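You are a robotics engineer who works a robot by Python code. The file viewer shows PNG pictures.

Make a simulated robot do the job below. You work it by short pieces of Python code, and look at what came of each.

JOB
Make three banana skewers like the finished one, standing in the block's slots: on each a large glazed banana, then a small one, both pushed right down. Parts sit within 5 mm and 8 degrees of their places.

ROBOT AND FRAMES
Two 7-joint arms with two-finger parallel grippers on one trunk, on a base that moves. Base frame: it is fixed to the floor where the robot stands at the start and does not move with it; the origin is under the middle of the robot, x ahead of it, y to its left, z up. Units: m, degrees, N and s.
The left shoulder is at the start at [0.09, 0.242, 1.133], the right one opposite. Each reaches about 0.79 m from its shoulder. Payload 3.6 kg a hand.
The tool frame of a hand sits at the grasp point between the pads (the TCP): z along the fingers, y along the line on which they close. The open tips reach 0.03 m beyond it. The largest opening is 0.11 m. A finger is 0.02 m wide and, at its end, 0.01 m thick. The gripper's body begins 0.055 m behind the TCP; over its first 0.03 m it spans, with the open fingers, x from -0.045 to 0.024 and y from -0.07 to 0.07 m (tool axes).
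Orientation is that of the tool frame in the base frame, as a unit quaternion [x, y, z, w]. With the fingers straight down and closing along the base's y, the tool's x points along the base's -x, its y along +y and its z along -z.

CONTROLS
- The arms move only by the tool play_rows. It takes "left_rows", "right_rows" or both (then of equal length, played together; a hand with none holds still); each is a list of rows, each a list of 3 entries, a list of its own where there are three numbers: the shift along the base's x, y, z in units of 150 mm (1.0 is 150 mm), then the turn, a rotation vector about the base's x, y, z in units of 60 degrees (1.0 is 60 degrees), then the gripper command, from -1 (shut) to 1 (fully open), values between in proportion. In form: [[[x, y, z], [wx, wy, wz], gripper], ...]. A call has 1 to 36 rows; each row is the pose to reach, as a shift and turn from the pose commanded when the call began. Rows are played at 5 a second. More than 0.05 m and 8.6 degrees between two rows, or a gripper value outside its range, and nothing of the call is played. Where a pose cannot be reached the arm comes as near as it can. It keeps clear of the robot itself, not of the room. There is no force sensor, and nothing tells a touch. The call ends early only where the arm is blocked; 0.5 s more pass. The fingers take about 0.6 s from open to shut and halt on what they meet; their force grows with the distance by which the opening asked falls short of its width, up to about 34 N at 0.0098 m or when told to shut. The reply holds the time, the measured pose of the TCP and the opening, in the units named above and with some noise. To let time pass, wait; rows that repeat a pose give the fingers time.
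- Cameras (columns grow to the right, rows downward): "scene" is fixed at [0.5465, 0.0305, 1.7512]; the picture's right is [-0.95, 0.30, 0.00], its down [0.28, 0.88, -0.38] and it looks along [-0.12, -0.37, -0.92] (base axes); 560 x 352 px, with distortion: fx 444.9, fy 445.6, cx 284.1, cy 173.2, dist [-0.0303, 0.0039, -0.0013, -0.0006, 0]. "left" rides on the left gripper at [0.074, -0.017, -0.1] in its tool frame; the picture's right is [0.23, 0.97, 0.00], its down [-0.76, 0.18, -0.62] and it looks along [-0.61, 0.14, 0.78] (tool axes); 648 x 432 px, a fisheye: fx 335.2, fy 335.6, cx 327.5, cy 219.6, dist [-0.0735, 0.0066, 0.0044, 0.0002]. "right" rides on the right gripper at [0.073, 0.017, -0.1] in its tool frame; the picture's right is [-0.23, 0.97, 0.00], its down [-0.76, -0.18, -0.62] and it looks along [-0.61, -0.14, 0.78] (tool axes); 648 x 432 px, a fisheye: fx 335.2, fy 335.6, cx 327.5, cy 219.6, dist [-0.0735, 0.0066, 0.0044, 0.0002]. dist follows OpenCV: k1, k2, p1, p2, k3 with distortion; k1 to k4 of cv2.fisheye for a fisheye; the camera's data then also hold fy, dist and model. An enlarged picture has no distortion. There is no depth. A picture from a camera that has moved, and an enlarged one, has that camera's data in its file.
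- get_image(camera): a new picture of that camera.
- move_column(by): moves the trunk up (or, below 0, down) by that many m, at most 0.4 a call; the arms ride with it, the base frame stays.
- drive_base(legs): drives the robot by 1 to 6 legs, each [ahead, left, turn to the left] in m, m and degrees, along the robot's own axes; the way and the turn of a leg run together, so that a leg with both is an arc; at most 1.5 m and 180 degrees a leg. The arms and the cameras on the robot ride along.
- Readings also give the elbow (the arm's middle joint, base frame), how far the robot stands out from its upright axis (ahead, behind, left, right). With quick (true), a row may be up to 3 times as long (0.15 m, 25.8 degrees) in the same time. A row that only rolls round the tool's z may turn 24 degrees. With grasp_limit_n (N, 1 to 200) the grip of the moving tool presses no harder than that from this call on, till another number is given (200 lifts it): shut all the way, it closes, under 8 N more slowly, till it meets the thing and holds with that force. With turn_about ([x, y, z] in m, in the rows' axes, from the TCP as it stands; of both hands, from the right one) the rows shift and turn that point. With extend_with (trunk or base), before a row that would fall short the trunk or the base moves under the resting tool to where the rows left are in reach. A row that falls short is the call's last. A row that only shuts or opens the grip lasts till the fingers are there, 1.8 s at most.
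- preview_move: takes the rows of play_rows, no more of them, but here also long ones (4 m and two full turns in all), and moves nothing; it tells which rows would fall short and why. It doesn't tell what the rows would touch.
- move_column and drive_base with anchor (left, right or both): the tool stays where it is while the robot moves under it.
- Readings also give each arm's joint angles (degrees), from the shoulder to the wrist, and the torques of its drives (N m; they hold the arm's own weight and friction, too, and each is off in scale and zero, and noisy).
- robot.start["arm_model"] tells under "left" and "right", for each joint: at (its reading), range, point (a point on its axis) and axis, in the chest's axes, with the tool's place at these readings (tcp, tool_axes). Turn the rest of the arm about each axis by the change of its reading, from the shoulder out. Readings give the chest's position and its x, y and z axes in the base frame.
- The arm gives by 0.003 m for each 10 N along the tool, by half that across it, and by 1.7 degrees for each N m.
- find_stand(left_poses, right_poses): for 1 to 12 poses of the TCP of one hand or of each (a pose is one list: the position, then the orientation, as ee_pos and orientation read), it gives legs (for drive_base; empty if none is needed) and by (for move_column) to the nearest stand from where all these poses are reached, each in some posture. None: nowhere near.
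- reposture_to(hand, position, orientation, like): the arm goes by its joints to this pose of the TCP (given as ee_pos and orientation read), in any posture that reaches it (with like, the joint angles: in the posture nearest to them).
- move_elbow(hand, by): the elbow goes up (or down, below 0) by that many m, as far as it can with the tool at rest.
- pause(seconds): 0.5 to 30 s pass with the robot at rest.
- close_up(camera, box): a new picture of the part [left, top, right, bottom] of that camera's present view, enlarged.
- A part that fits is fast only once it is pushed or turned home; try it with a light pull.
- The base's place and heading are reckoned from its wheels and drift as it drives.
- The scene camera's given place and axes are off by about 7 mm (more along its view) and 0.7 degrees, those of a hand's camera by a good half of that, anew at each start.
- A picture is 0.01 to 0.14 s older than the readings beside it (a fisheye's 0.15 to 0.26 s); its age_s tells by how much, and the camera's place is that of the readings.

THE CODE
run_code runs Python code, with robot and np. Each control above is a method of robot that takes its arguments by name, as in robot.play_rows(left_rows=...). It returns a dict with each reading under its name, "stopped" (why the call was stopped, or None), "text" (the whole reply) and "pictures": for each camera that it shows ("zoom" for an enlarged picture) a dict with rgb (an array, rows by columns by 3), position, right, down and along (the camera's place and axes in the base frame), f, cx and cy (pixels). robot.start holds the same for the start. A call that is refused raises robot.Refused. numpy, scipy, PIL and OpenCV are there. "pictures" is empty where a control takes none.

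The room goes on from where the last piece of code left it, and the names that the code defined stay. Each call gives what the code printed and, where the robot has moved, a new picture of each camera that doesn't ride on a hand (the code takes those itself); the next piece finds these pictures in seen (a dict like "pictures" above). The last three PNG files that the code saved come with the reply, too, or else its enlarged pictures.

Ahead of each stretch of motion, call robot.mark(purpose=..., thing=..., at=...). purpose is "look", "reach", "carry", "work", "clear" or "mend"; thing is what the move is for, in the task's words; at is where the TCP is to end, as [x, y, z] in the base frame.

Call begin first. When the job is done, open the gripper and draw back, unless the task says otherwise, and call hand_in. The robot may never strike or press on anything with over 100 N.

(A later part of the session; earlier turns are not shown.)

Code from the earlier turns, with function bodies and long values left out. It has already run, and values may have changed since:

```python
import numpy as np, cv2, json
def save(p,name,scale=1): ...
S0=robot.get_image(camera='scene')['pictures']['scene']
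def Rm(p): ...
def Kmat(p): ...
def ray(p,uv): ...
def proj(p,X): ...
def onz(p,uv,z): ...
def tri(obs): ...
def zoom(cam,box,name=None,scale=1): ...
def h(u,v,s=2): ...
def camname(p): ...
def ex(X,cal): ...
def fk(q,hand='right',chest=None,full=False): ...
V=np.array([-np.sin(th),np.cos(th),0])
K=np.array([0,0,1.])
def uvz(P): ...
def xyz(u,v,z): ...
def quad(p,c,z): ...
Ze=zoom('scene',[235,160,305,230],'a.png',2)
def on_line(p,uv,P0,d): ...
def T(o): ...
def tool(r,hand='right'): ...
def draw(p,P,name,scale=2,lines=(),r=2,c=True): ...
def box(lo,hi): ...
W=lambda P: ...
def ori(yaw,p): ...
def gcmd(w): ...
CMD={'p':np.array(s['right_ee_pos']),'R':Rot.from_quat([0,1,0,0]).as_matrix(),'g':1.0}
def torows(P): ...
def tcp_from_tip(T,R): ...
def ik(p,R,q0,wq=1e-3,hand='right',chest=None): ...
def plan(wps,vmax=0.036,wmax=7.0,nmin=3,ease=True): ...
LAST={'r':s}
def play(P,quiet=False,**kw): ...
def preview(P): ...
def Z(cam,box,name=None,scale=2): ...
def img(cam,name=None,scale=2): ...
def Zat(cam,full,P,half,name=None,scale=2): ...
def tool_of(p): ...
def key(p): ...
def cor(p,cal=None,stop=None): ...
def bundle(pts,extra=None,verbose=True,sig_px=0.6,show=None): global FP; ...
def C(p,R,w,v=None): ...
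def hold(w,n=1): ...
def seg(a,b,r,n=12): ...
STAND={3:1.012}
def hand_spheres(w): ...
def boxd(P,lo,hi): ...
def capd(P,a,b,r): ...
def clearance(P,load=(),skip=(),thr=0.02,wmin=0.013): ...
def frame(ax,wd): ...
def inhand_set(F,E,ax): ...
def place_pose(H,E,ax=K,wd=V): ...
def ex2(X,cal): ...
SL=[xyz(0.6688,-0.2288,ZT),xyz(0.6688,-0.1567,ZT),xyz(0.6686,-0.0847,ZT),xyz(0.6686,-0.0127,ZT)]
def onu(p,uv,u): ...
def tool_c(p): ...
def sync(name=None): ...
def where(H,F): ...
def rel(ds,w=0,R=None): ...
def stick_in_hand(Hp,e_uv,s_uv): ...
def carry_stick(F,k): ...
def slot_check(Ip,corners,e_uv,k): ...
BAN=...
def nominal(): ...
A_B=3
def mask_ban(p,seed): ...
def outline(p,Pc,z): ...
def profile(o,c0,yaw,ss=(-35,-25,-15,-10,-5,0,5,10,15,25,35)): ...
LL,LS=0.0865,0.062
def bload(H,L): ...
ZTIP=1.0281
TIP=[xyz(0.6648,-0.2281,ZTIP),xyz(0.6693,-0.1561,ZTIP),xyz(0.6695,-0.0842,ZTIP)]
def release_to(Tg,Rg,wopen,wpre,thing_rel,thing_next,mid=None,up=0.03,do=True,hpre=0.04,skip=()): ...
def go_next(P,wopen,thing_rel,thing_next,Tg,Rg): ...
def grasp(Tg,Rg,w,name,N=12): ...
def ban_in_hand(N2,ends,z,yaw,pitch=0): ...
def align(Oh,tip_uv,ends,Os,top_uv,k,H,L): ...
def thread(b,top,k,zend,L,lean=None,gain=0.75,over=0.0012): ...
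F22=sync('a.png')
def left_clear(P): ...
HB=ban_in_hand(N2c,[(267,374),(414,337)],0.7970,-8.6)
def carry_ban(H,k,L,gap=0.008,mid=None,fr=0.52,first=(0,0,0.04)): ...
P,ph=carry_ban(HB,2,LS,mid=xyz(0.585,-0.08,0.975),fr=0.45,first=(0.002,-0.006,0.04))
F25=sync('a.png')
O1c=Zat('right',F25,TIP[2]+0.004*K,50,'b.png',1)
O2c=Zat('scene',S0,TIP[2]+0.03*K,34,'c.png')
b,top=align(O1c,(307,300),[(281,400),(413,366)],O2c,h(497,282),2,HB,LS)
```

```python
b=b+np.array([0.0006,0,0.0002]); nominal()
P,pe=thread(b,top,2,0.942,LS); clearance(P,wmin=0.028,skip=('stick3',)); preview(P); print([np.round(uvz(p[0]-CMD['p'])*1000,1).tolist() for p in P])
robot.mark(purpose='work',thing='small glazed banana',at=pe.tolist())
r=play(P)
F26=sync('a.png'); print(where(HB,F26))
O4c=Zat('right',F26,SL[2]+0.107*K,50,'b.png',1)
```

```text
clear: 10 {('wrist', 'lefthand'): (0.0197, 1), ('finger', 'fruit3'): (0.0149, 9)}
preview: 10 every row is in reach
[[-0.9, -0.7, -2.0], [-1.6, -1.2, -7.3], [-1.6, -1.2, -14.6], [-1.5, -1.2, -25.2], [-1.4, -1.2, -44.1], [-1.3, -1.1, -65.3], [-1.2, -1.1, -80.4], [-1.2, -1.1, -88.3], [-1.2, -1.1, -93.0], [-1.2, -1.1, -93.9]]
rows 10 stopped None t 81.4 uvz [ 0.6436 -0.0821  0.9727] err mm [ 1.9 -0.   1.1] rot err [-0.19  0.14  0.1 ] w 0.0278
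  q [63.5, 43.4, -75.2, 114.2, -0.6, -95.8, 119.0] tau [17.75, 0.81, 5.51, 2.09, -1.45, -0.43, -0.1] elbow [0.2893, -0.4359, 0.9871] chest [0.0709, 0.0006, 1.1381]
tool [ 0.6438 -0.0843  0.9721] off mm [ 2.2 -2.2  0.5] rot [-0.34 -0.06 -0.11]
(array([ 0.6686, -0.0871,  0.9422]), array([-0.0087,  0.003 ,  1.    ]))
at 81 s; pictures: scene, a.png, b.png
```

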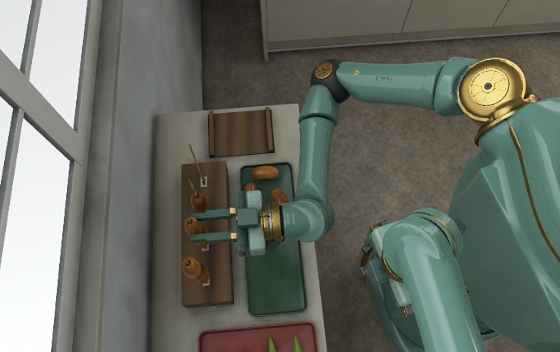

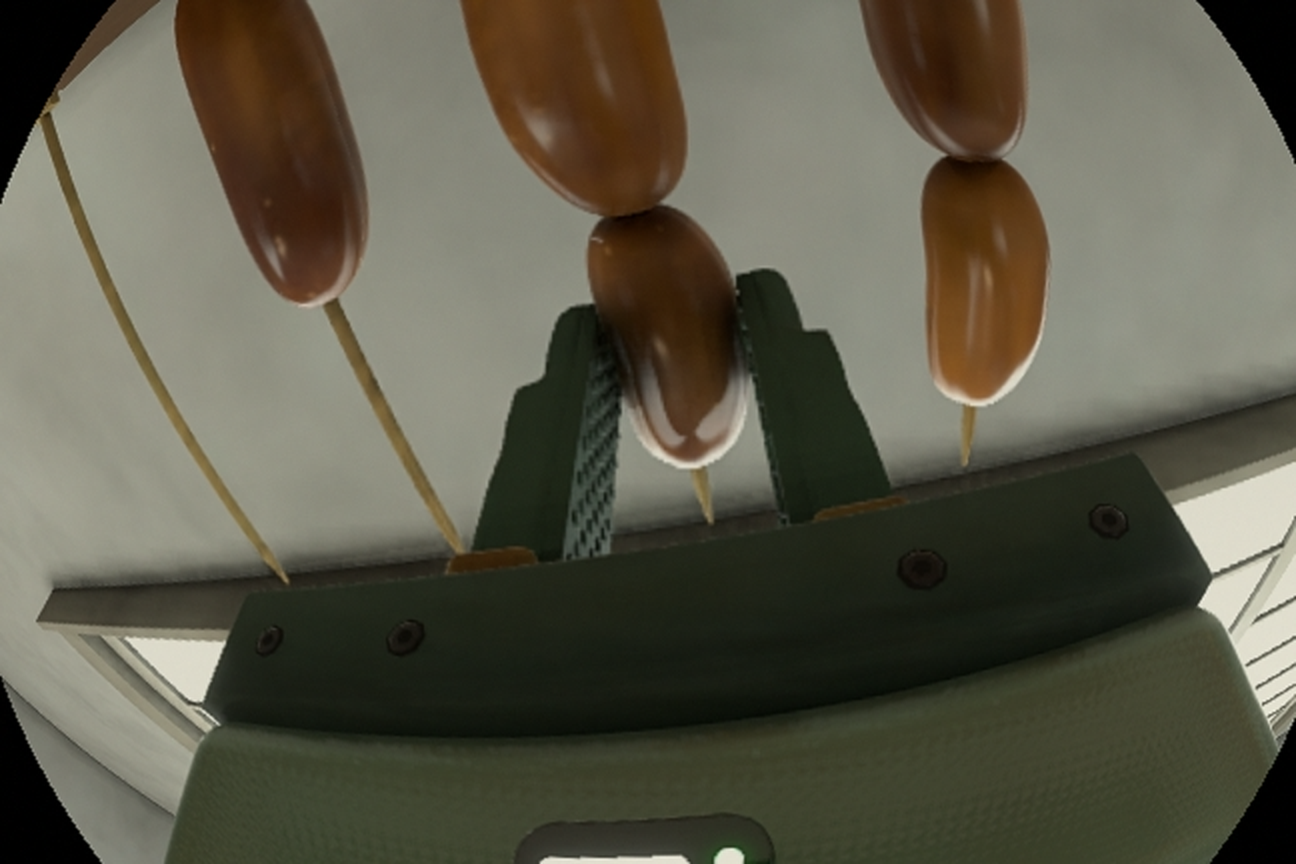

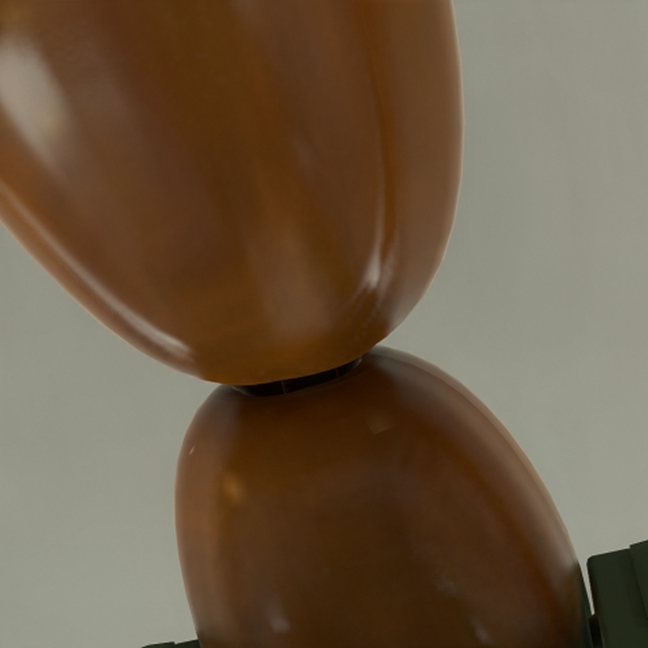

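```python
r=play(rel([(0,0,-1.2),(0,0,-2.2)]))
F26=sync(); O4c=Zat('right',F26,SL[2]+0.107*K,50,'b.png',1)
STAND[2]=1.005
o,c=outline(Ze,xyz(0.565,-0.198,0.796),0.796); profile(o,np.array([0.5645,-0.198]),98.2,ss=(-25,-15,-10,0,10,15,25))
Rg=ori(98.2,0); Tg=xyz(0.5668,-0.1977,0.7905)
P=release_to(Tg,Rg,0.046,0.044,'','',up=0.0,mid=xyz(0.56,-0.15,0.935),hpre=0.033); left_clear(P)
q=np.array(LAST['r']['right_joint angles'])
for p_,R_,g in P[::2]+P[-1:]:
    q,e=ik(p_,R_,q); print(np.round(q),round(e,3),uvz(p_))
```

```text
rows 2 stopped None t 82.3 uvz [ 0.6436 -0.0828  0.9722] err mm [ 2.  -0.6  2.8] rot err [-0.17 -0.02 -0.06] w 0.0278
  q [63.3, 43.3, -75.2, 114.0, -1.1, -95.6, 119.2] tau [14.82, 1.57, 4.86, 2.14, -0.39, -0.41, -0.17] elbow [0.2865, -0.436, 0.9888] chest [0.0706, 0.0009, 1.1382]
tool [ 0.6428 -0.0833  0.97  ] off mm [ 1.2 -1.1  0.6] rot [-0.26 -0.16 -0.05]
extent -33.6 32.0 end y -0.2 -0.0
-25 lo -13.0 hi 12.0 mid -0.5 w 25.0
-15 lo -16.4 hi 13.3 mid -1.6 w 29.7
-10 lo -17.4 hi 13.3 mid -2.1 w 30.7
0 lo -17.5 hi 13.1 mid -2.2 w 30.6
10 lo -17.4 hi 13.2 mid -2.1 w 30.6
15 lo -16.7 hi 13.3 mid -1.7 w 30.0
25 lo -12.6 hi 11.4 mid -0.6 w 24.0
clear: 21 {('finger', 'fruit4'): (0.0175, 0), ('finger', 'stick3'): (0.0178, 0), ('finger', 'fruit3'): (0.0018, 0), ('wrist', 'lefthand'): (0.0109, 2), ('finger', 'block'): (0.0185, 19), ('finger', 'S2'): (0.0198, 20)}
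preview: 21 every row is in reach
left hand clearance 0.043
[ 62.  44. -75. 116.  -1. -97. 119.] 0.0 [ 0.6313 -0.0821  0.9694]
[  61.   47.  -76.  125.    3. -100.  115.] 0.0 [ 0.5966 -0.0824  0.9693]
[ 64.  54. -78. 131.   9. -93. 107.] 0.0 [ 0.5809 -0.0917  0.9652]
[ 69.  63. -81. 135.  18. -80.  93.] 0.0 [ 0.5692 -0.1102  0.9567]
[ 76.  71. -83. 135.  32. -65.  71.] 0.0 [ 0.5618 -0.1313  0.9457]
[ 82.  74. -85. 131.  53. -59.  45.] 0.0 [ 0.5593 -0.1487  0.9344]
[ 86.  74. -85. 125.  74. -62.  23.] 0.0 [ 0.5603 -0.1633  0.9235]
[ 89.  71. -86. 118.  91. -71.   6.] 0.0 [ 0.5625 -0.1783  0.9112]
[ 91.  66. -88. 111. 103. -82.  -4.] 0.0 [ 0.5648 -0.1904  0.8957]
[ 92.  61. -91. 103. 110. -92. -11.] 0.0 [ 0.5661 -0.1963  0.8752]
[ 91.  57. -93.  99. 112. -96. -14.] 0.0 [ 0.5661 -0.1965  0.8528]
[ 91.  57. -93.  99. 112. -96. -14.] 0.0 [ 0.5661 -0.1965  0.8528]
at 82 s; pictures: scene, b.png
```

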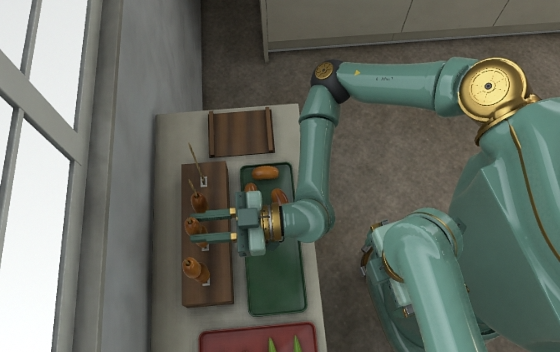

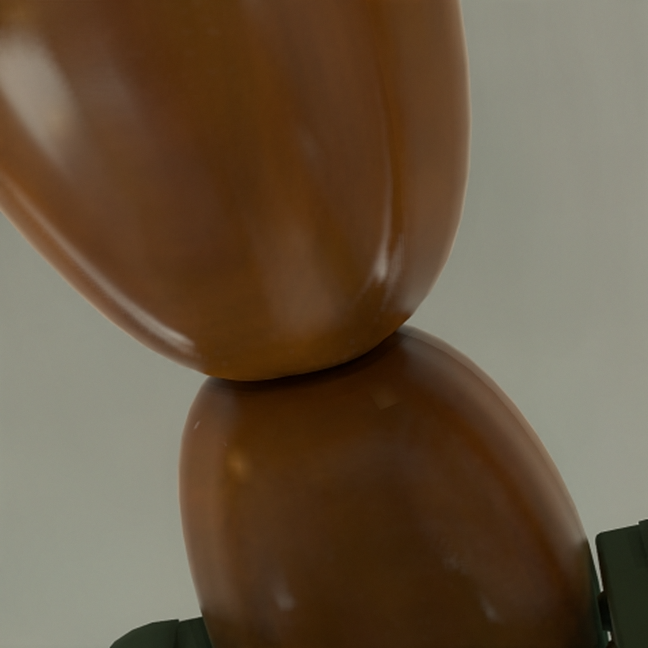

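```python
P=release_to(Tg,Rg,0.046,0.044,'','',up=0.0,mid=xyz(0.565,-0.155,0.935),hpre=0.033); left_clear(P)
r=go_next(P,0.046,'small glazed banana','small glazed banana',Tg,Rg)
```

```text
clear: 21 {('finger', 'fruit4'): (0.0175, 0), ('finger', 'stick3'): (0.0178, 0), ('finger', 'fruit3'): (0.0018, 0), ('wrist', 'lefthand'): (0.0109, 2), ('finger', 'block'): (0.0185, 19), ('finger', 'S2'): (0.0198, 20)}
preview: 21 every row is in reach
left hand clearance 0.043
rows 1 stopped None t 82.8 uvz [ 0.6432 -0.082   0.9721] err mm [1.6 0.1 2.7] rot err [-0.16 -0.1   0.11] w 0.0457
  q [63.1, 43.3, -75.2, 114.1, -1.2, -95.6, 119.3] tau [16.79, 0.88, 5.47, 2.5, -1.11, -0.55, -0.08] elbow [0.2893, -0.4367, 0.988] chest [0.071, 0.0007, 1.138]
rows 21 stopped None t 87.4 uvz [ 0.5683 -0.1962  0.8542] err mm [2.2 0.3 1.4] rot err [ 0.07  0.09 -0.13] w 0.0446
  q [95.3, 56.5, -97.9, 98.7, 112.5, -92.9, -14.6] tau [18.22, 0.37, 5.83, -0.06, -0.05, -0.06, -0.03] elbow [0.2886, -0.4854, 1.1085] chest [0.0713, 0.0006, 1.1377]
at 87 s; pictures: scene
```

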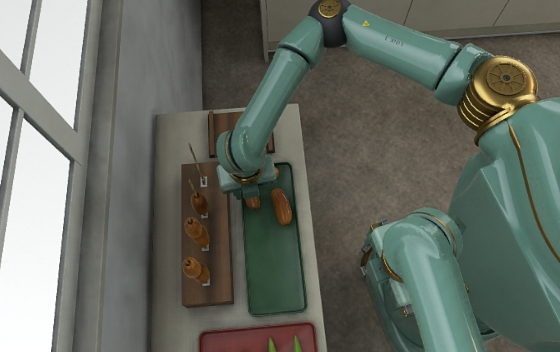

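```python
F27=sync('a.png')
M1d=Zat('right',F27,xyz(0.565,-0.198,0.797),100,'b.png',1)
M2d=Zat('scene',S0,SL[1]+0.15*K+0.0*V,54,'c.png')
o,c=outline(M1d,xyz(0.565,-0.198,0.797),0.796); profile(o,uvz(Tg)[:2],98.2,ss=(-25,-15,-10,-5,0,5,10,15,25))
M6=Zat('right',F27,xyz(0.502,-0.166,0.798),100)
o,c=outline(M6,xyz(0.502,-0.166,0.798),0.798); profile(o,np.array([0.5025,-0.1663]),101,ss=(-35,-20,-10,0,10,20,35))
o,c=outline(Ze,xyz(0.502,-0.166,0.798),0.798); profile(o,np.array([0.5025,-0.1663]),101,ss=(-35,-20,-10,0,10,20,35))
```

```text
tool [ 0.5682 -0.1977  0.8539] off mm [ 2.1 -1.2  1.1] rot [ 0.16 -0.01 -0.12]
extent -34.3 31.1 end y 2.4 1.6
-25 lo -11.5 hi 14.4 mid 1.4 w 25.9
-15 lo -14.7 hi 15.2 mid 0.3 w 29.9
-10 lo -15.5 hi 15.3 mid -0.1 w 30.8
-5 lo -15.7 hi 15.1 mid -0.3 w 30.8
0 lo -15.6 hi 14.9 mid -0.3 w 30.6
5 lo -15.6 hi 14.9 mid -0.3 w 30.5
10 lo -15.3 hi 15.1 mid -0.1 w 30.4
15 lo -14.3 hi 15.0 mid 0.3 w 29.3
25 lo -9.8 hi 12.2 mid 1.2 w 22.1
extent -48.5 39.2 end y -1.8 11.9
-35 lo -14.3 hi 15.4 mid 0.5 w 29.7
-20 lo -14.4 hi 20.2 mid 2.9 w 34.6
-10 lo -6.5 hi 21.2 mid 7.4 w 27.6
0 lo -3.6 hi 21.5 mid 9.0 w 25.0
10 lo 0.3 hi 20.7 mid 10.5 w 20.4
20 lo 4.3 hi 20.5 mid 12.4 w 16.1
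35 lo 9.6 hi 15.4 mid 12.5 w 5.8
extent -45.9 43.6 end y 1.0 -0.5
-35 lo -12.7 hi 14.9 mid 1.1 w 27.6
-20 lo -14.0 hi 19.6 mid 2.8 w 33.5
-10 lo -14.0 hi 20.4 mid 3.2 w 34.4
0 lo -13.8 hi 20.6 mid 3.4 w 34.4
10 lo -14.1 hi 20.4 mid 3.1 w 34.5
20 lo -14.3 hi 19.6 mid 2.7 w 33.9
35 lo -12.4 hi 14.1 mid 0.9 w 26.5
at 87 s; pictures: a.png, b.png, c.png
```

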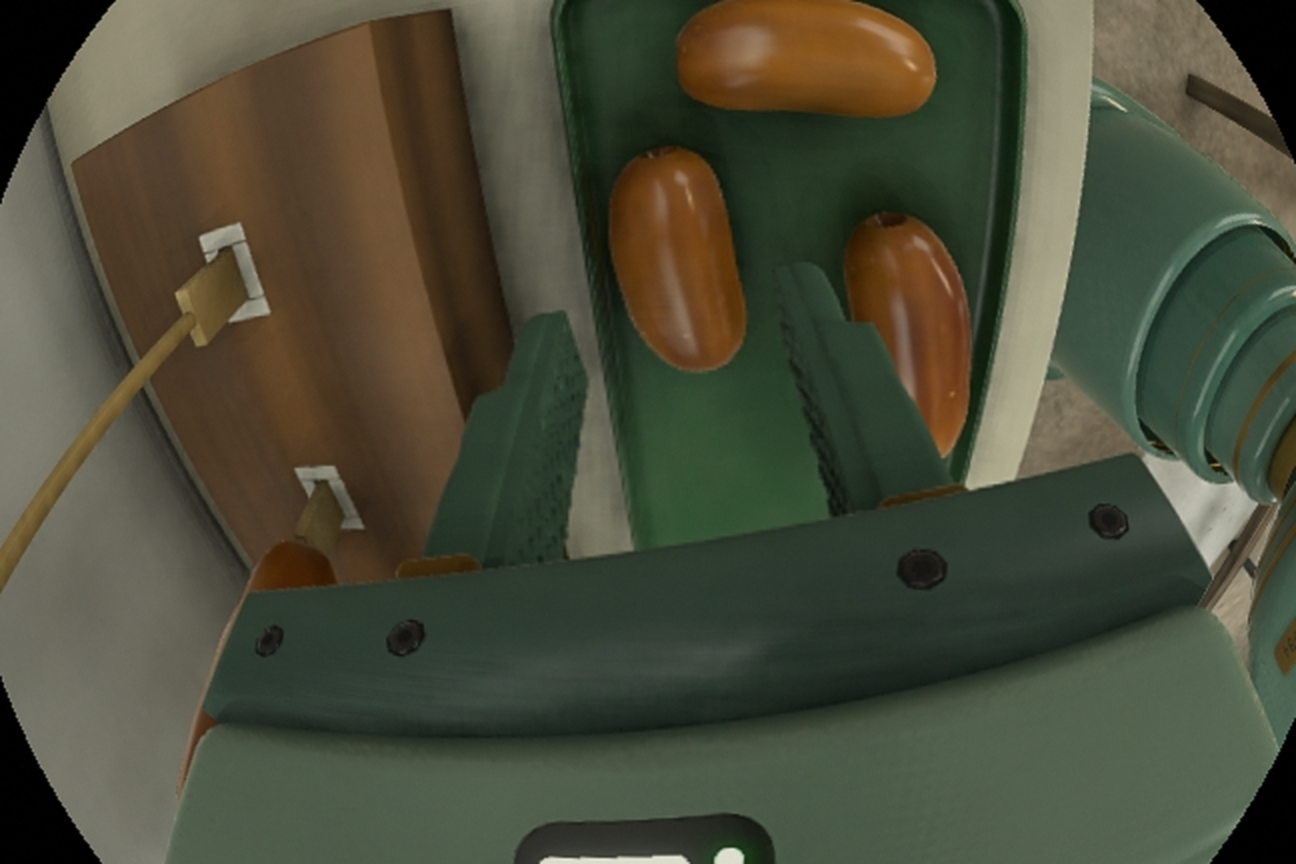

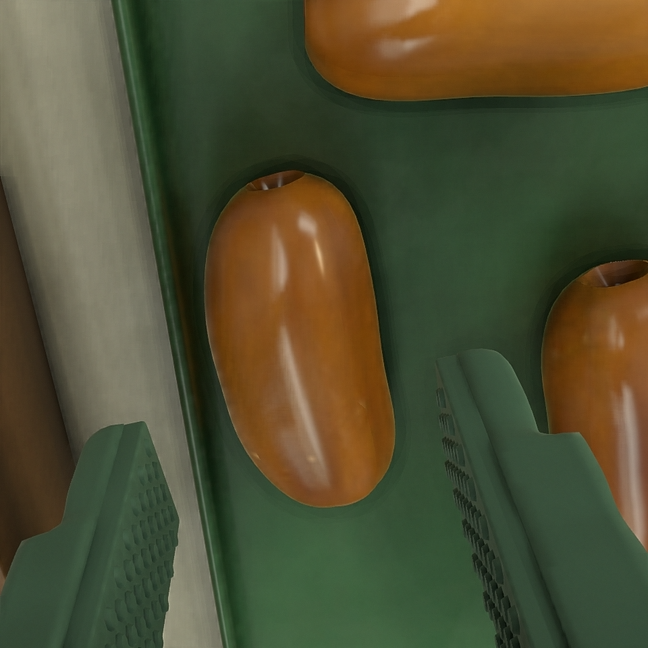

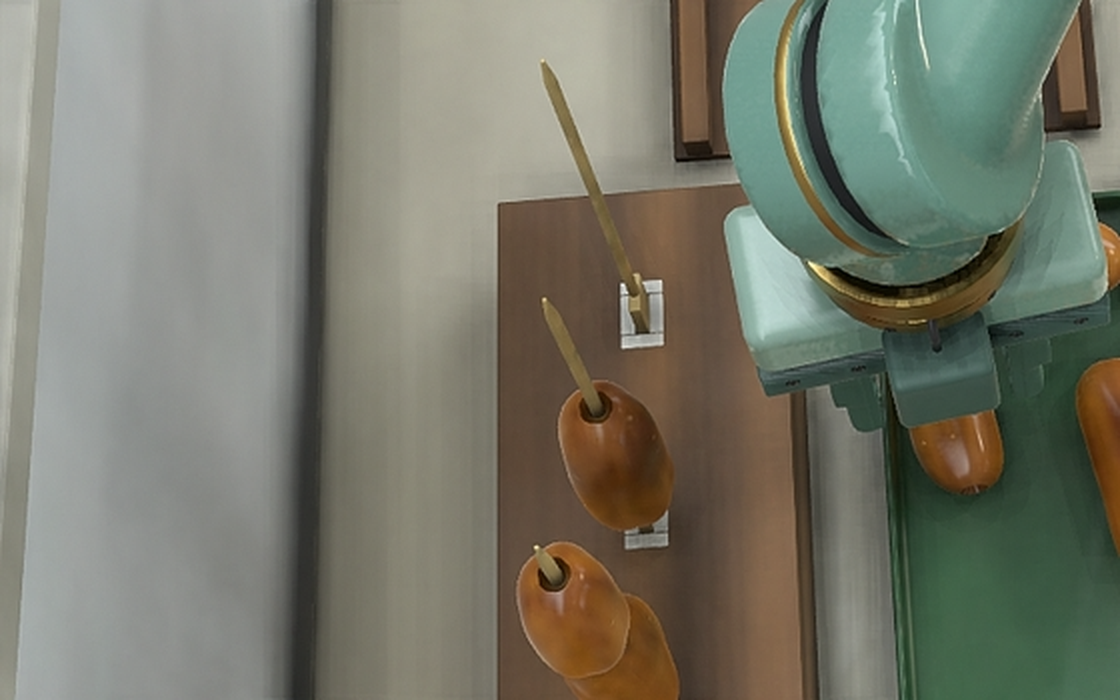

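```python
tt=onz(cor(M2d),[h(543,62),h(545,300),h(537,548)],ZTIP); print(uvz(tt)); TIP[0]=tt[0]; TIP[1]=tt[1]
def dn(yaw): y=np.radians(yaw); return xyz(np.cos(y),np.sin(y),0),xyz(-np.sin(y),np.cos(y),0)
d_,n_=dn(98.2)
Tg=Tg-0.0025*d_-0.0003*n_; Tg[2]=0.7902
r=grasp(Tg,Rg,0.042,'S2',10)
```

```text
[[ 0.665  -0.2279  1.0281]
 [ 0.6647 -0.1549  1.0281]
 [ 0.6672 -0.0843  1.0281]]
tool [ 0.5682 -0.1977  0.8539] off mm [ 2.1 -1.2  1.1] rot [ 0.16 -0.01 -0.12]
clear: 4 {('finger', 'block'): (0.01, 2), ('finger', 'L1'): (0.0099, 3), ('finger', 'table'): (0.0093, 3)}
rows 5 stopped None t 90.0 uvz [ 0.5673 -0.1983  0.8209] err mm [1.9 0.6 1.4] rot err [ 0.25 -0.48 -0.09] w 0.0283
  q [90.9, 56.0, -97.8, 97.2, 107.3, -88.2, -17.0] tau [14.62, 0.48, 4.42, 0.33, 0.45, -0.01, -0.04] elbow [0.2885, -0.4843, 1.0945] chest [0.0709, 0.0007, 1.1377]
at 90 s; pictures: scene
```

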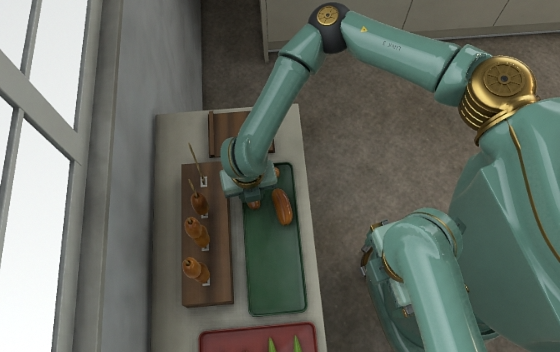

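```python
F28=sync()
N1d=Zat('right',F28,xyz(0.566,-0.203,0.797),100,'a.png',1)
N2d=Zat('right',F28,xyz(0.569,-0.230,0.796),45,'b.png',1)
o,c=outline(N1d,xyz(0.566,-0.2,0.797),0.796); profile(o,uvz(Tg)[:2],98.2,ss=(-25,-15,0,15,25))
```

```text
tool [ 0.5671 -0.2001  0.8217] off mm [ 1.7 -1.1  2.2] rot [ 0.28 -0.6   0.13]
extent -30.2 38.8 end y 3.0 1.8
-25 lo -8.0 hi 13.0 mid 2.5 w 20.9
-15 lo -12.7 hi 15.2 mid 1.3 w 27.9
0 lo -14.5 hi 13.0 mid -0.8 w 27.5
15 lo -14.8 hi 14.9 mid 0.1 w 29.7
25 lo -12.9 hi 14.7 mid 0.9 w 27.6
at 90 s; pictures: a.png, b.png
```

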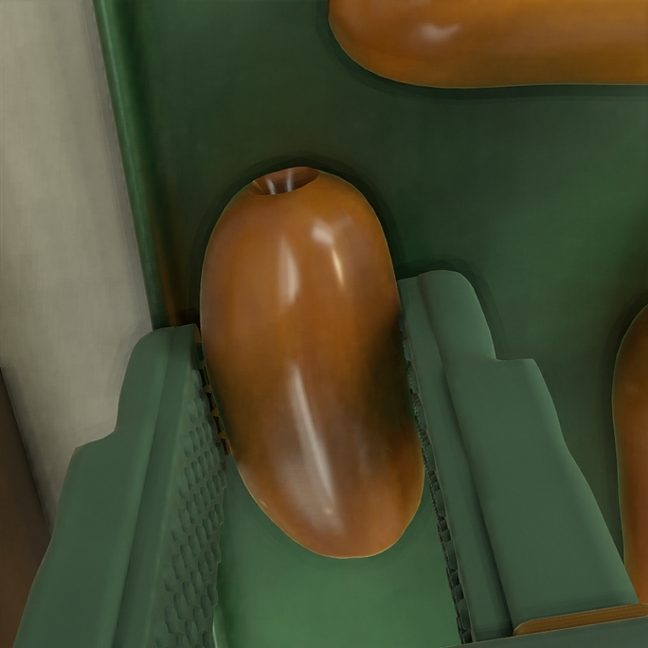

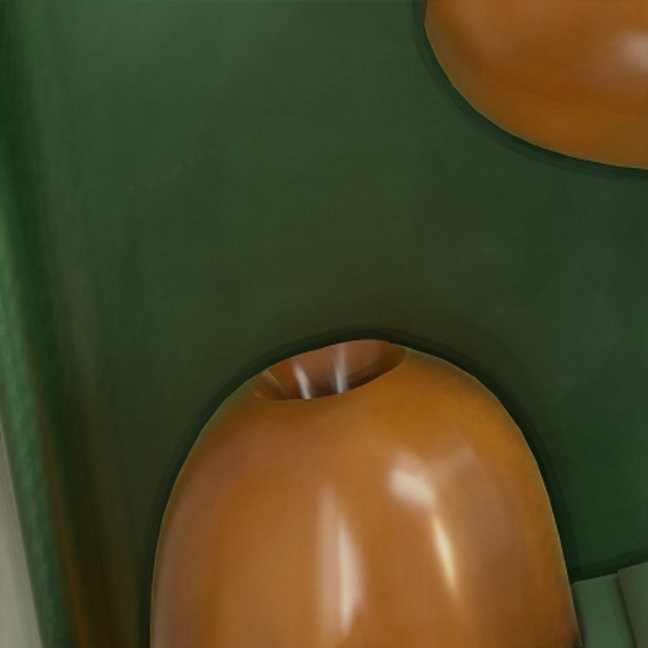

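```python
HB=ban_in_hand(N2d,[(253,389),(407,350)],0.7962,97.4)
BAN.pop('S2')
P,ph=carry_ban(HB,1,LS,mid=xyz(0.575,-0.175,0.985),fr=0.52,first=(-0.002,0,0.04)); clearance(P,bload(HB,LS),wmin=0.028,thr=0.03); preview(P); left_clear(P)
```

```text
hole [ 0.5687 -0.2289  0.7962] 0.009902368815869275
{'E': array([0.0287, 0.0029, 0.0255]), 'ax': array([-0.9998, -0.0184,  0.0008])}
clear: 22 {('load', 'table'): (0.0025, 0), ('finger', 'table'): (0.0145, 0), ('finger', 'block'): (0.019, 0), ('load', 'S1'): (0.0075, 0), ('finger', 'S1'): (0.0231, 0), ('load', 'L1'): (0.0194, 0), ('finger', 'L1'): (0.0151, 0), ('body', 'fruit2'): (0.0287, 0), ('load', 'stick2'): (-0.0049, 21), ('finger', 'stick2'): (0.0218, 21)}
preview: 22 every row is in reach
left hand clearance 0.102
at 90 s; pictures: scene
```

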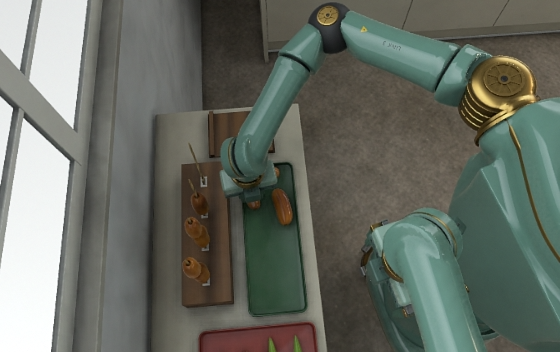

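```python
robot.mark(purpose='carry',thing='small glazed banana',at=(ph-0.096*K).tolist())
r=play(P)
```

```text
rows 22 stopped None t 94.8 uvz [ 0.6414 -0.1546  1.0643] err mm [2.9 1.5 0.1] rot err [ 0.01 -0.07  0.27] w 0.0278
  q [80.9, 60.9, -80.2, 126.7, 14.6, -92.6, 117.4] tau [16.22, 1.78, 5.89, 0.89, -1.2, -0.42, -0.1] elbow [0.2593, -0.5009, 1.0758] chest [0.0716, -0.0009, 1.1353]
at 95 s; pictures: scene
```

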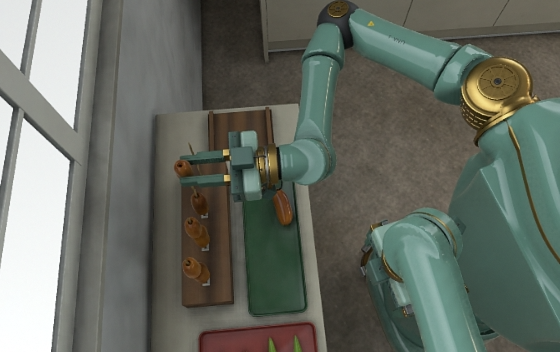

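```python
F29=sync('a.png'); print(where(HB,F29))
O1d=Zat('right',F29,TIP[1]+0.004*K,50,'b.png',1)
O2d=Zat('scene',S0,TIP[1]+0.03*K,34,'c.png')
```

```text
tool [ 0.6398 -0.1557  1.0636] off mm [ 1.3  0.4 -0.6] rot [ 0.01 -0.18  0.24]
(array([ 0.6654, -0.1532,  1.0349]), array([-0.0032, -0.0002,  1.    ]))
at 95 s; pictures: a.png, b.png, c.png
```

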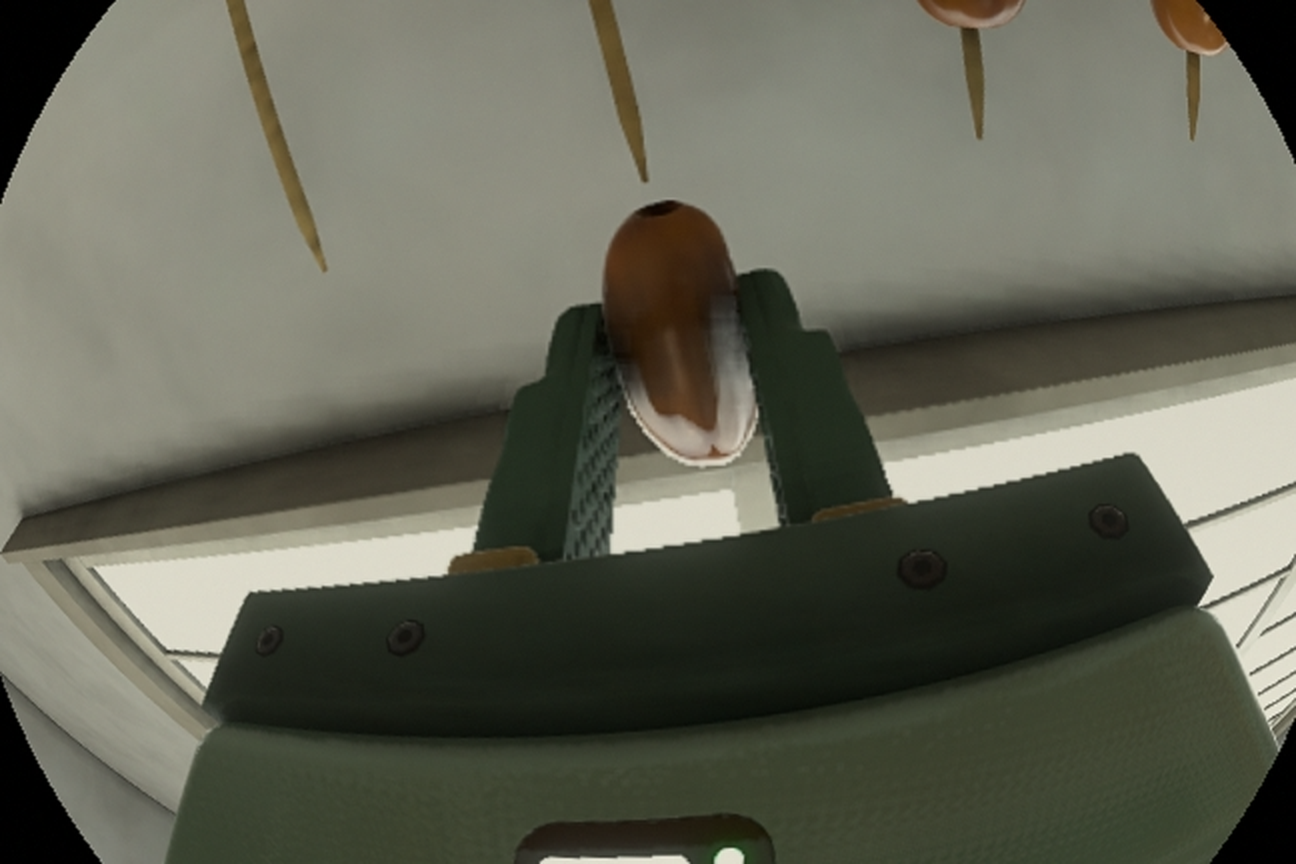

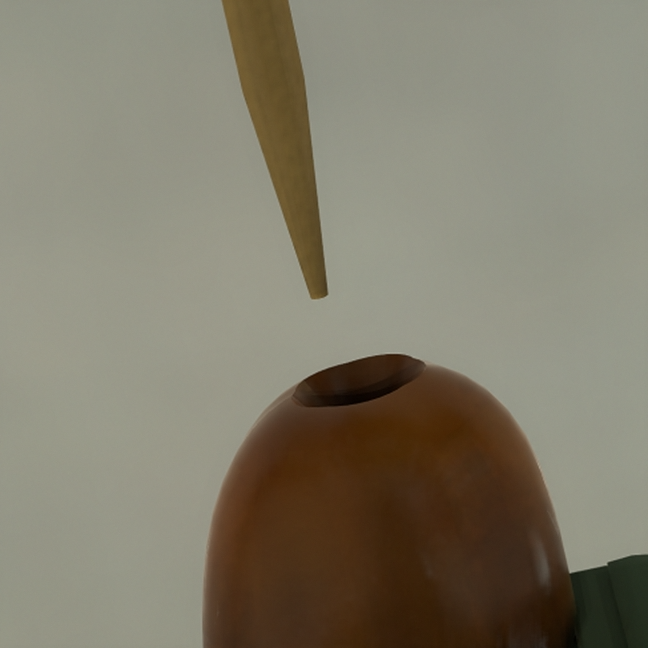

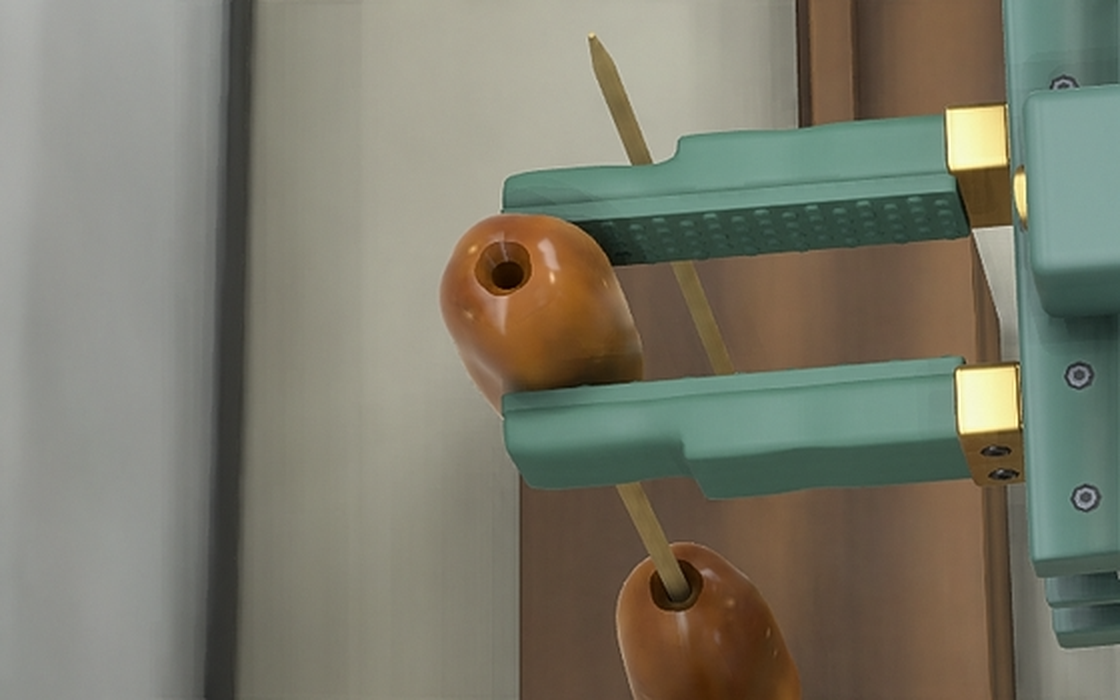

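```python
b,top=align(O1d,(319,297),[(292,396),(426,363)],O2d,h(503,268),1,HB,LS)
assert np.abs((b-uvz(TIP[1]))[:2]).max()<0.003 and np.abs((top-b)[:2]).max()<0.003
b[0]=0.5*(b[0]+top[0]); nominal()
P,pe=thread(b,top,1,0.9400,LS); clearance(P,wmin=0.028,skip=('stick2',)); preview(P); print([np.round(uvz(p[0]-CMD['p'])*1000,1).tolist() for p in P])
robot.mark(purpose='work',thing='small glazed banana',at=pe.tolist())
r=play(P)
F30=sync('a.png'); print(where(HB,F30))
O4d=Zat('right',F30,SL[1]+0.107*K,50,'b.png',1)
```

```text
tip [ 0.6647 -0.1549  1.0281] seen [ 0.6647 -0.1546  1.0284] bottom [ 0.6651 -0.1534  1.0342] w 0.009641587678522438 top [ 0.666  -0.1524  1.0962]
bottom-tip mm [0.3212 1.4761 6.1055] top-bottom mm [ 0.9119  1.0605 62.    ] deg [0.8428 0.9801]
clear: 11 {('finger', 'fruit2'): (0.0112, 10)}
preview: 11 every row is in reach
[[-0.6, -0.9, -1.8], [-1.2, -1.8, -6.5], [-1.1, -1.8, -12.9], [-0.9, -1.9, -21.2], [-0.3, -2.2, -35.7], [0.7, -2.6, -55.0], [1.5, -3.0, -73.0], [1.8, -3.1, -84.1], [1.8, -3.1, -91.0], [1.8, -3.1, -95.0], [1.8, -3.1, -95.8]]
rows 11 stopped None t 97.3 uvz [ 0.6411 -0.1582  0.9712] err mm [0.8 0.9 2.8] rot err [-0.01 -0.31 -0.15] w 0.0278
  q [69.7, 57.8, -85.4, 118.5, -2.8, -90.5, 128.2] tau [12.25, 2.28, 4.16, 0.81, -0.12, -0.22, -0.25] elbow [0.2553, -0.4897, 1.039] chest [0.0713, -0.0003, 1.1375]
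tool [ 0.6418 -0.1599  0.9702] off mm [ 1.5 -0.7  1.9] rot [ 0.01 -0.46 -0.25]
(array([ 0.6679, -0.1573,  0.942 ]), array([-0.0214, -0.0094,  0.9997]))
at 97 s; pictures: scene, a.png, b.png
```

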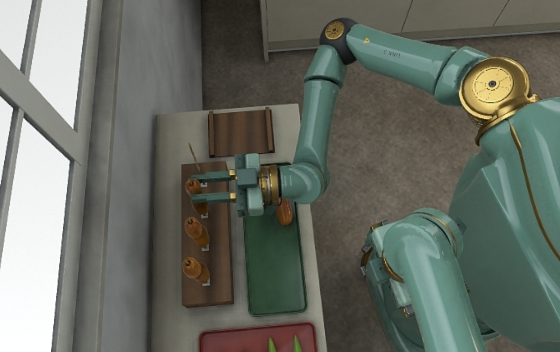

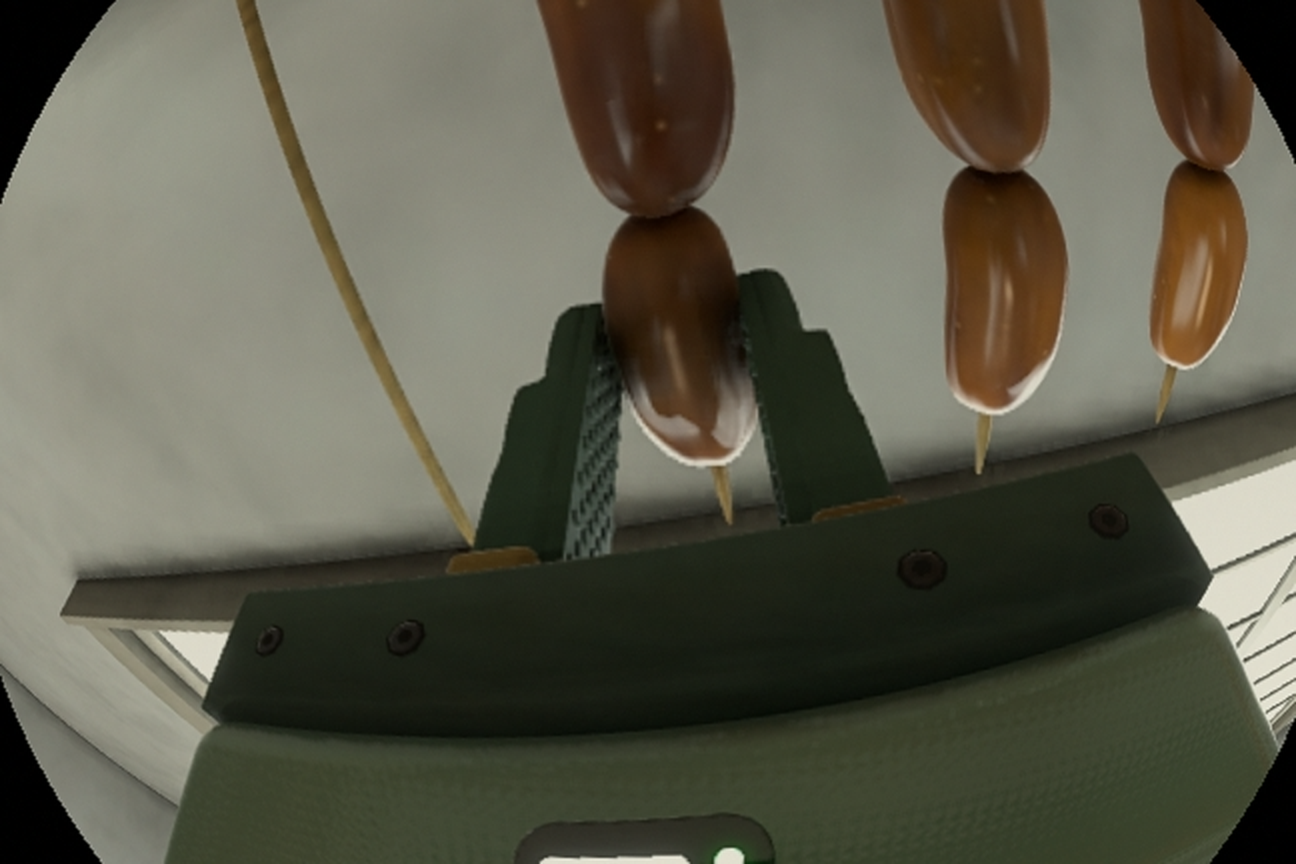

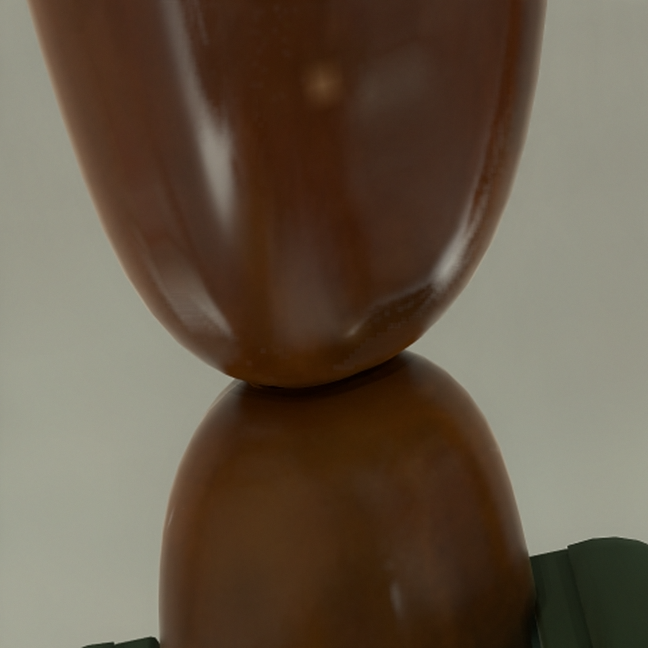

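```python
STAND[1]=1.005
Rg=ori(101,-A_B); d_,n_=dn(101); Tg=xyz(0.5025,-0.1663,0.7920)+0.0033*n_-0.0005*d_
P=release_to(Tg,Rg,0.046,0.048,'','',up=0.0,mid=xyz(0.54,-0.165,0.935),hpre=0.035); left_clear(P)
r=go_next(P,0.046,'small glazed banana','large glazed banana',Tg,Rg)
```

```text
clear: 22 {('finger', 'stick2'): (0.0161, 0), ('finger', 'fruit2'): (0.0001, 0), ('finger', 'L1'): (0.0186, 21)}
preview: 22 every row is in reach
left hand clearance 0.112
rows 1 stopped None t 98.1 uvz [ 0.6416 -0.159   0.9705] err mm [1.3 0.2 2.1] rot err [ 0.17  0.28 -0.22] w 0.0458
  q [69.7, 57.9, -85.3, 118.7, -2.3, -90.5, 127.9] tau [16.09, 1.73, 5.52, 1.53, -1.18, -0.54, -0.07] elbow [0.2507, -0.4885, 1.0365] chest [0.0718, -0.0006, 1.1374]
rows 22 stopped None t 103.0 uvz [ 0.4995 -0.1641  0.8558] err mm [ 1.2  0.6 -0.5] rot err [ 0.06 -0.28  0.08] w 0.0478
  q [101.7, 56.2, -107.3, 115.3, 108.5, -92.2, -0.5] tau [17.53, -0.86, 5.3, 0.24, 0.12, -0.2, -0.09] elbow [0.2862, -0.4865, 1.1309] chest [0.0717, -0.0006, 1.1375]
at 103 s; pictures: scene
```

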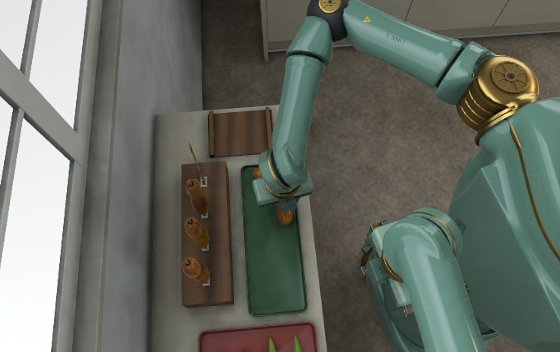

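```python
F31=sync('a.png')
M1e=Zat('right',F31,xyz(0.50,-0.168,0.798),110,'b.png',1)
M2e=Zat('scene',S0,SL[1]+0.15*K+0.0*V,54,'c.png')
o,c=outline(M1e,xyz(0.50,-0.167,0.798),0.798); profile(o,uvz(Tg)[:2],101,ss=(-35,-20,-10,0,10,20,35))
```

```text
tool [ 0.4997 -0.1672  0.8576] off mm [ 1.4 -2.5  1.3] rot [ 0.19 -0.41  0.08]
extent -44.7 46.6 end y -2.7 -3.6
-35 lo -15.7 hi 12.8 mid -1.5 w 28.5
-20 lo -17.0 hi 17.5 mid 0.2 w 34.5
-10 lo -17.1 hi 18.1 mid 0.5 w 35.2
0 lo -17.0 hi 18.1 mid 0.5 w 35.1
10 lo -17.1 hi 17.8 mid 0.3 w 34.9
20 lo -17.3 hi 17.1 mid -0.1 w 34.4
35 lo -16.0 hi 13.0 mid -1.5 w 29.0
at 103 s; pictures: a.png, b.png, c.png
```

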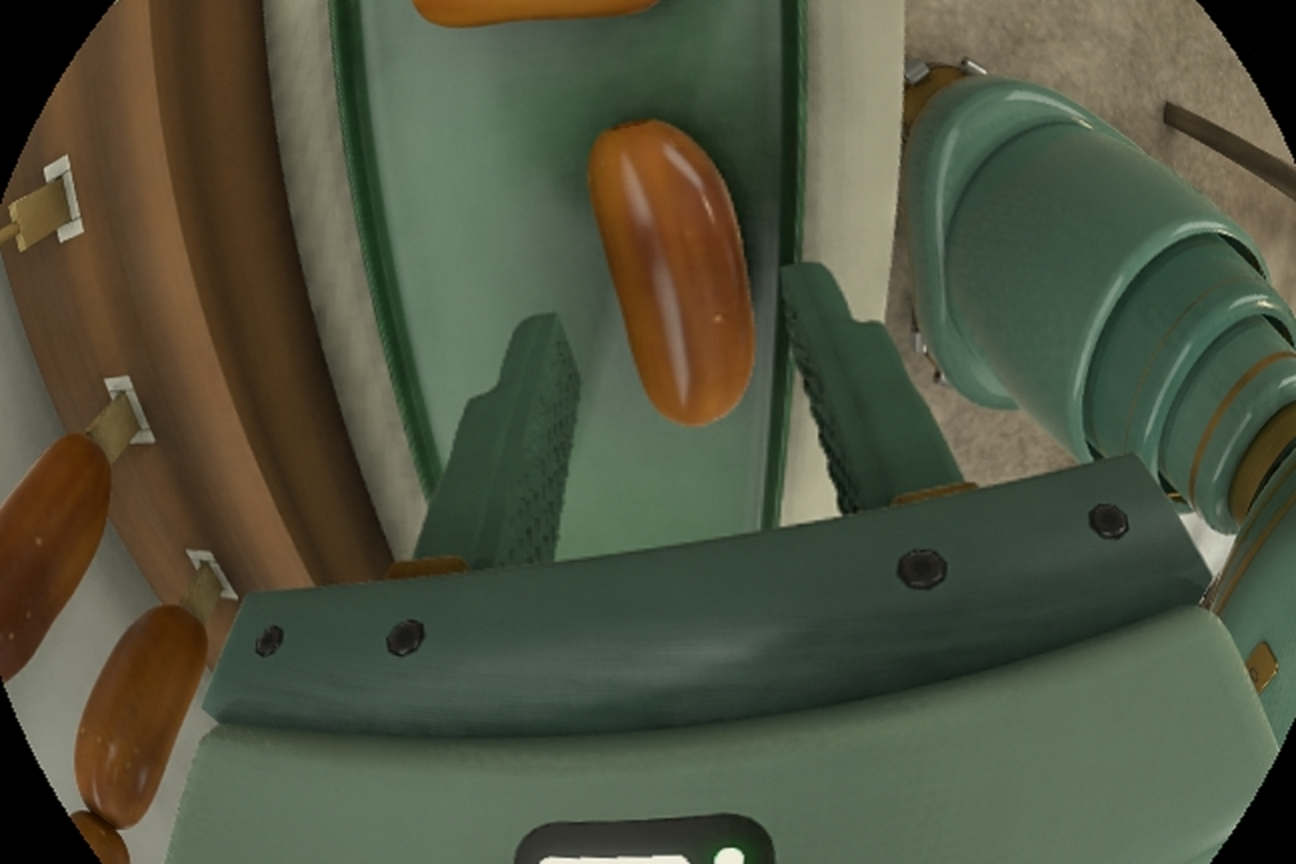

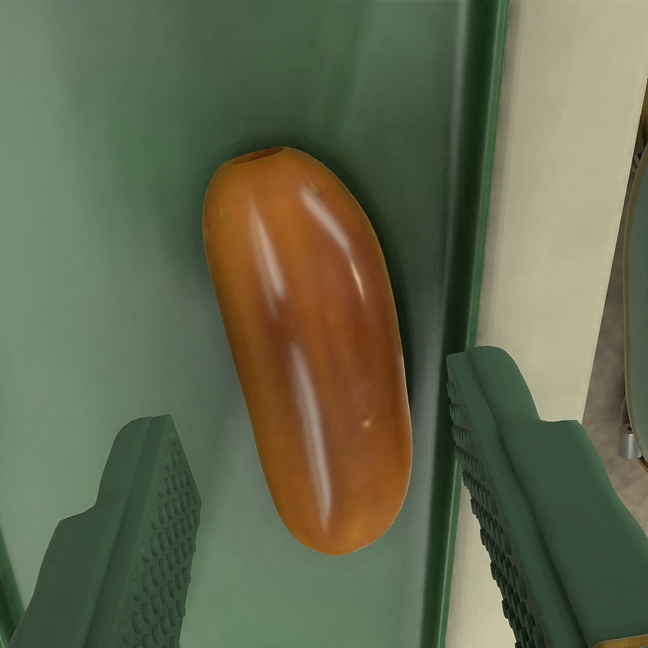

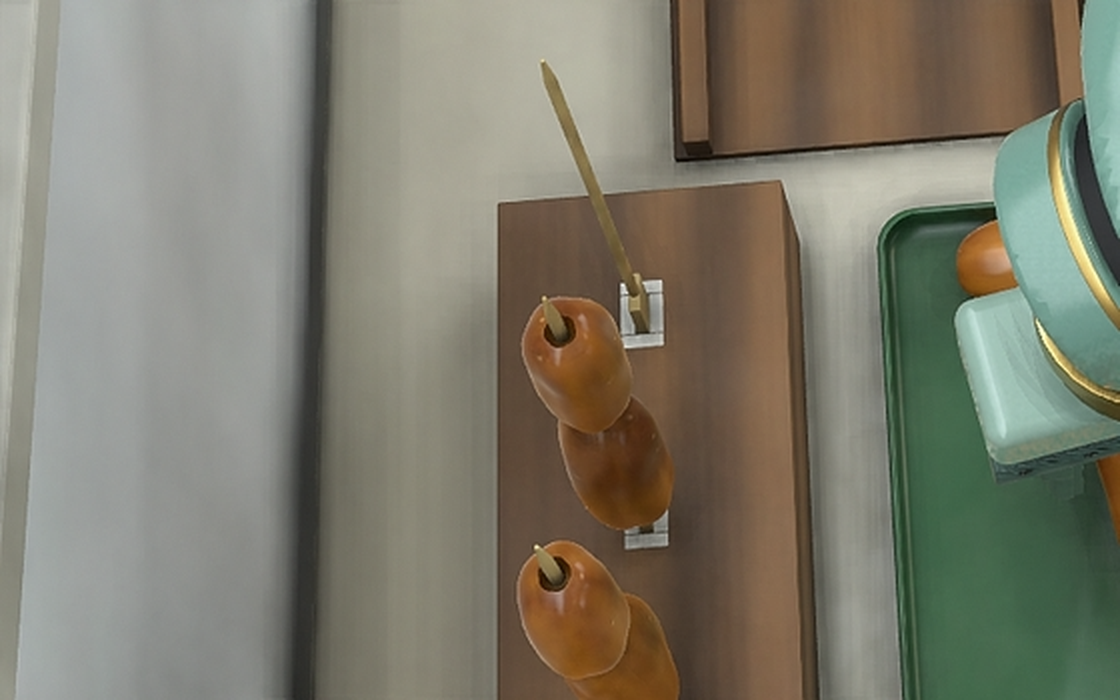

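```python
Tg=Tg+0.0004*n_; Tg[2]=0.7922; Rg=ori(100.6,-A_B)
r=grasp(Tg,Rg,0.046,'L1',12)
```

```text
tool [ 0.4997 -0.1672  0.8576] off mm [ 1.4 -2.5  1.3] rot [ 0.19 -0.41  0.08]
clear: 4 {('finger', 'table'): (0.011, 3)}
rows 5 stopped None t 105.8 uvz [ 0.5005 -0.1635  0.8222] err mm [ 3.2 -0.1  0.7] rot err [0.06 0.26 0.36] w 0.0316
  q [96.8, 54.4, -107.7, 112.1, 104.2, -88.5, -2.0] tau [16.86, -0.75, 5.33, -0.43, -0.18, -0.24, -0.12] elbow [0.294, -0.4781, 1.1093] chest [0.0715, -0.0005, 1.1375]
at 106 s; pictures: scene
```

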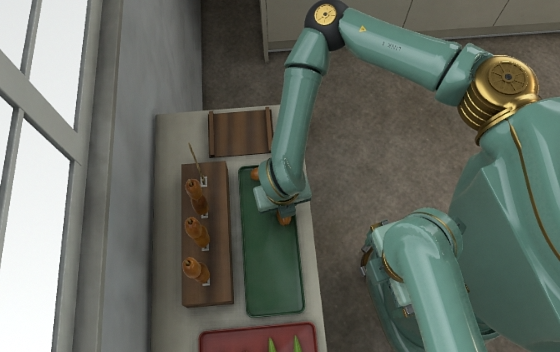

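```python
F32=sync()
N1e=Zat('right',F32,xyz(0.501,-0.175,0.798),125,'a.png',1)
N2e=Zat('right',F32,xyz(0.510,-0.209,0.7975),45,'b.png',1)
o,c=outline(N1e,xyz(0.50,-0.167,0.798),0.798); profile(o,uvz(Tg)[:2],101,ss=(-35,-20,0,20,35))
```

```text
tool [ 0.5003 -0.1655  0.8214] off mm [ 3. -2. -0.] rot [0.08 0.09 0.33]
extent -44.7 47.4 end y -4.6 -6.3
-35 lo -17.0 hi 9.8 mid -3.6 w 26.7
-20 lo -18.2 hi 14.0 mid -2.1 w 32.3
0 lo -16.3 hi 11.8 mid -2.3 w 28.1
20 lo -18.6 hi 13.4 mid -2.6 w 31.9
35 lo -17.4 hi 9.9 mid -3.7 w 27.2
at 106 s; pictures: a.png, b.png
```

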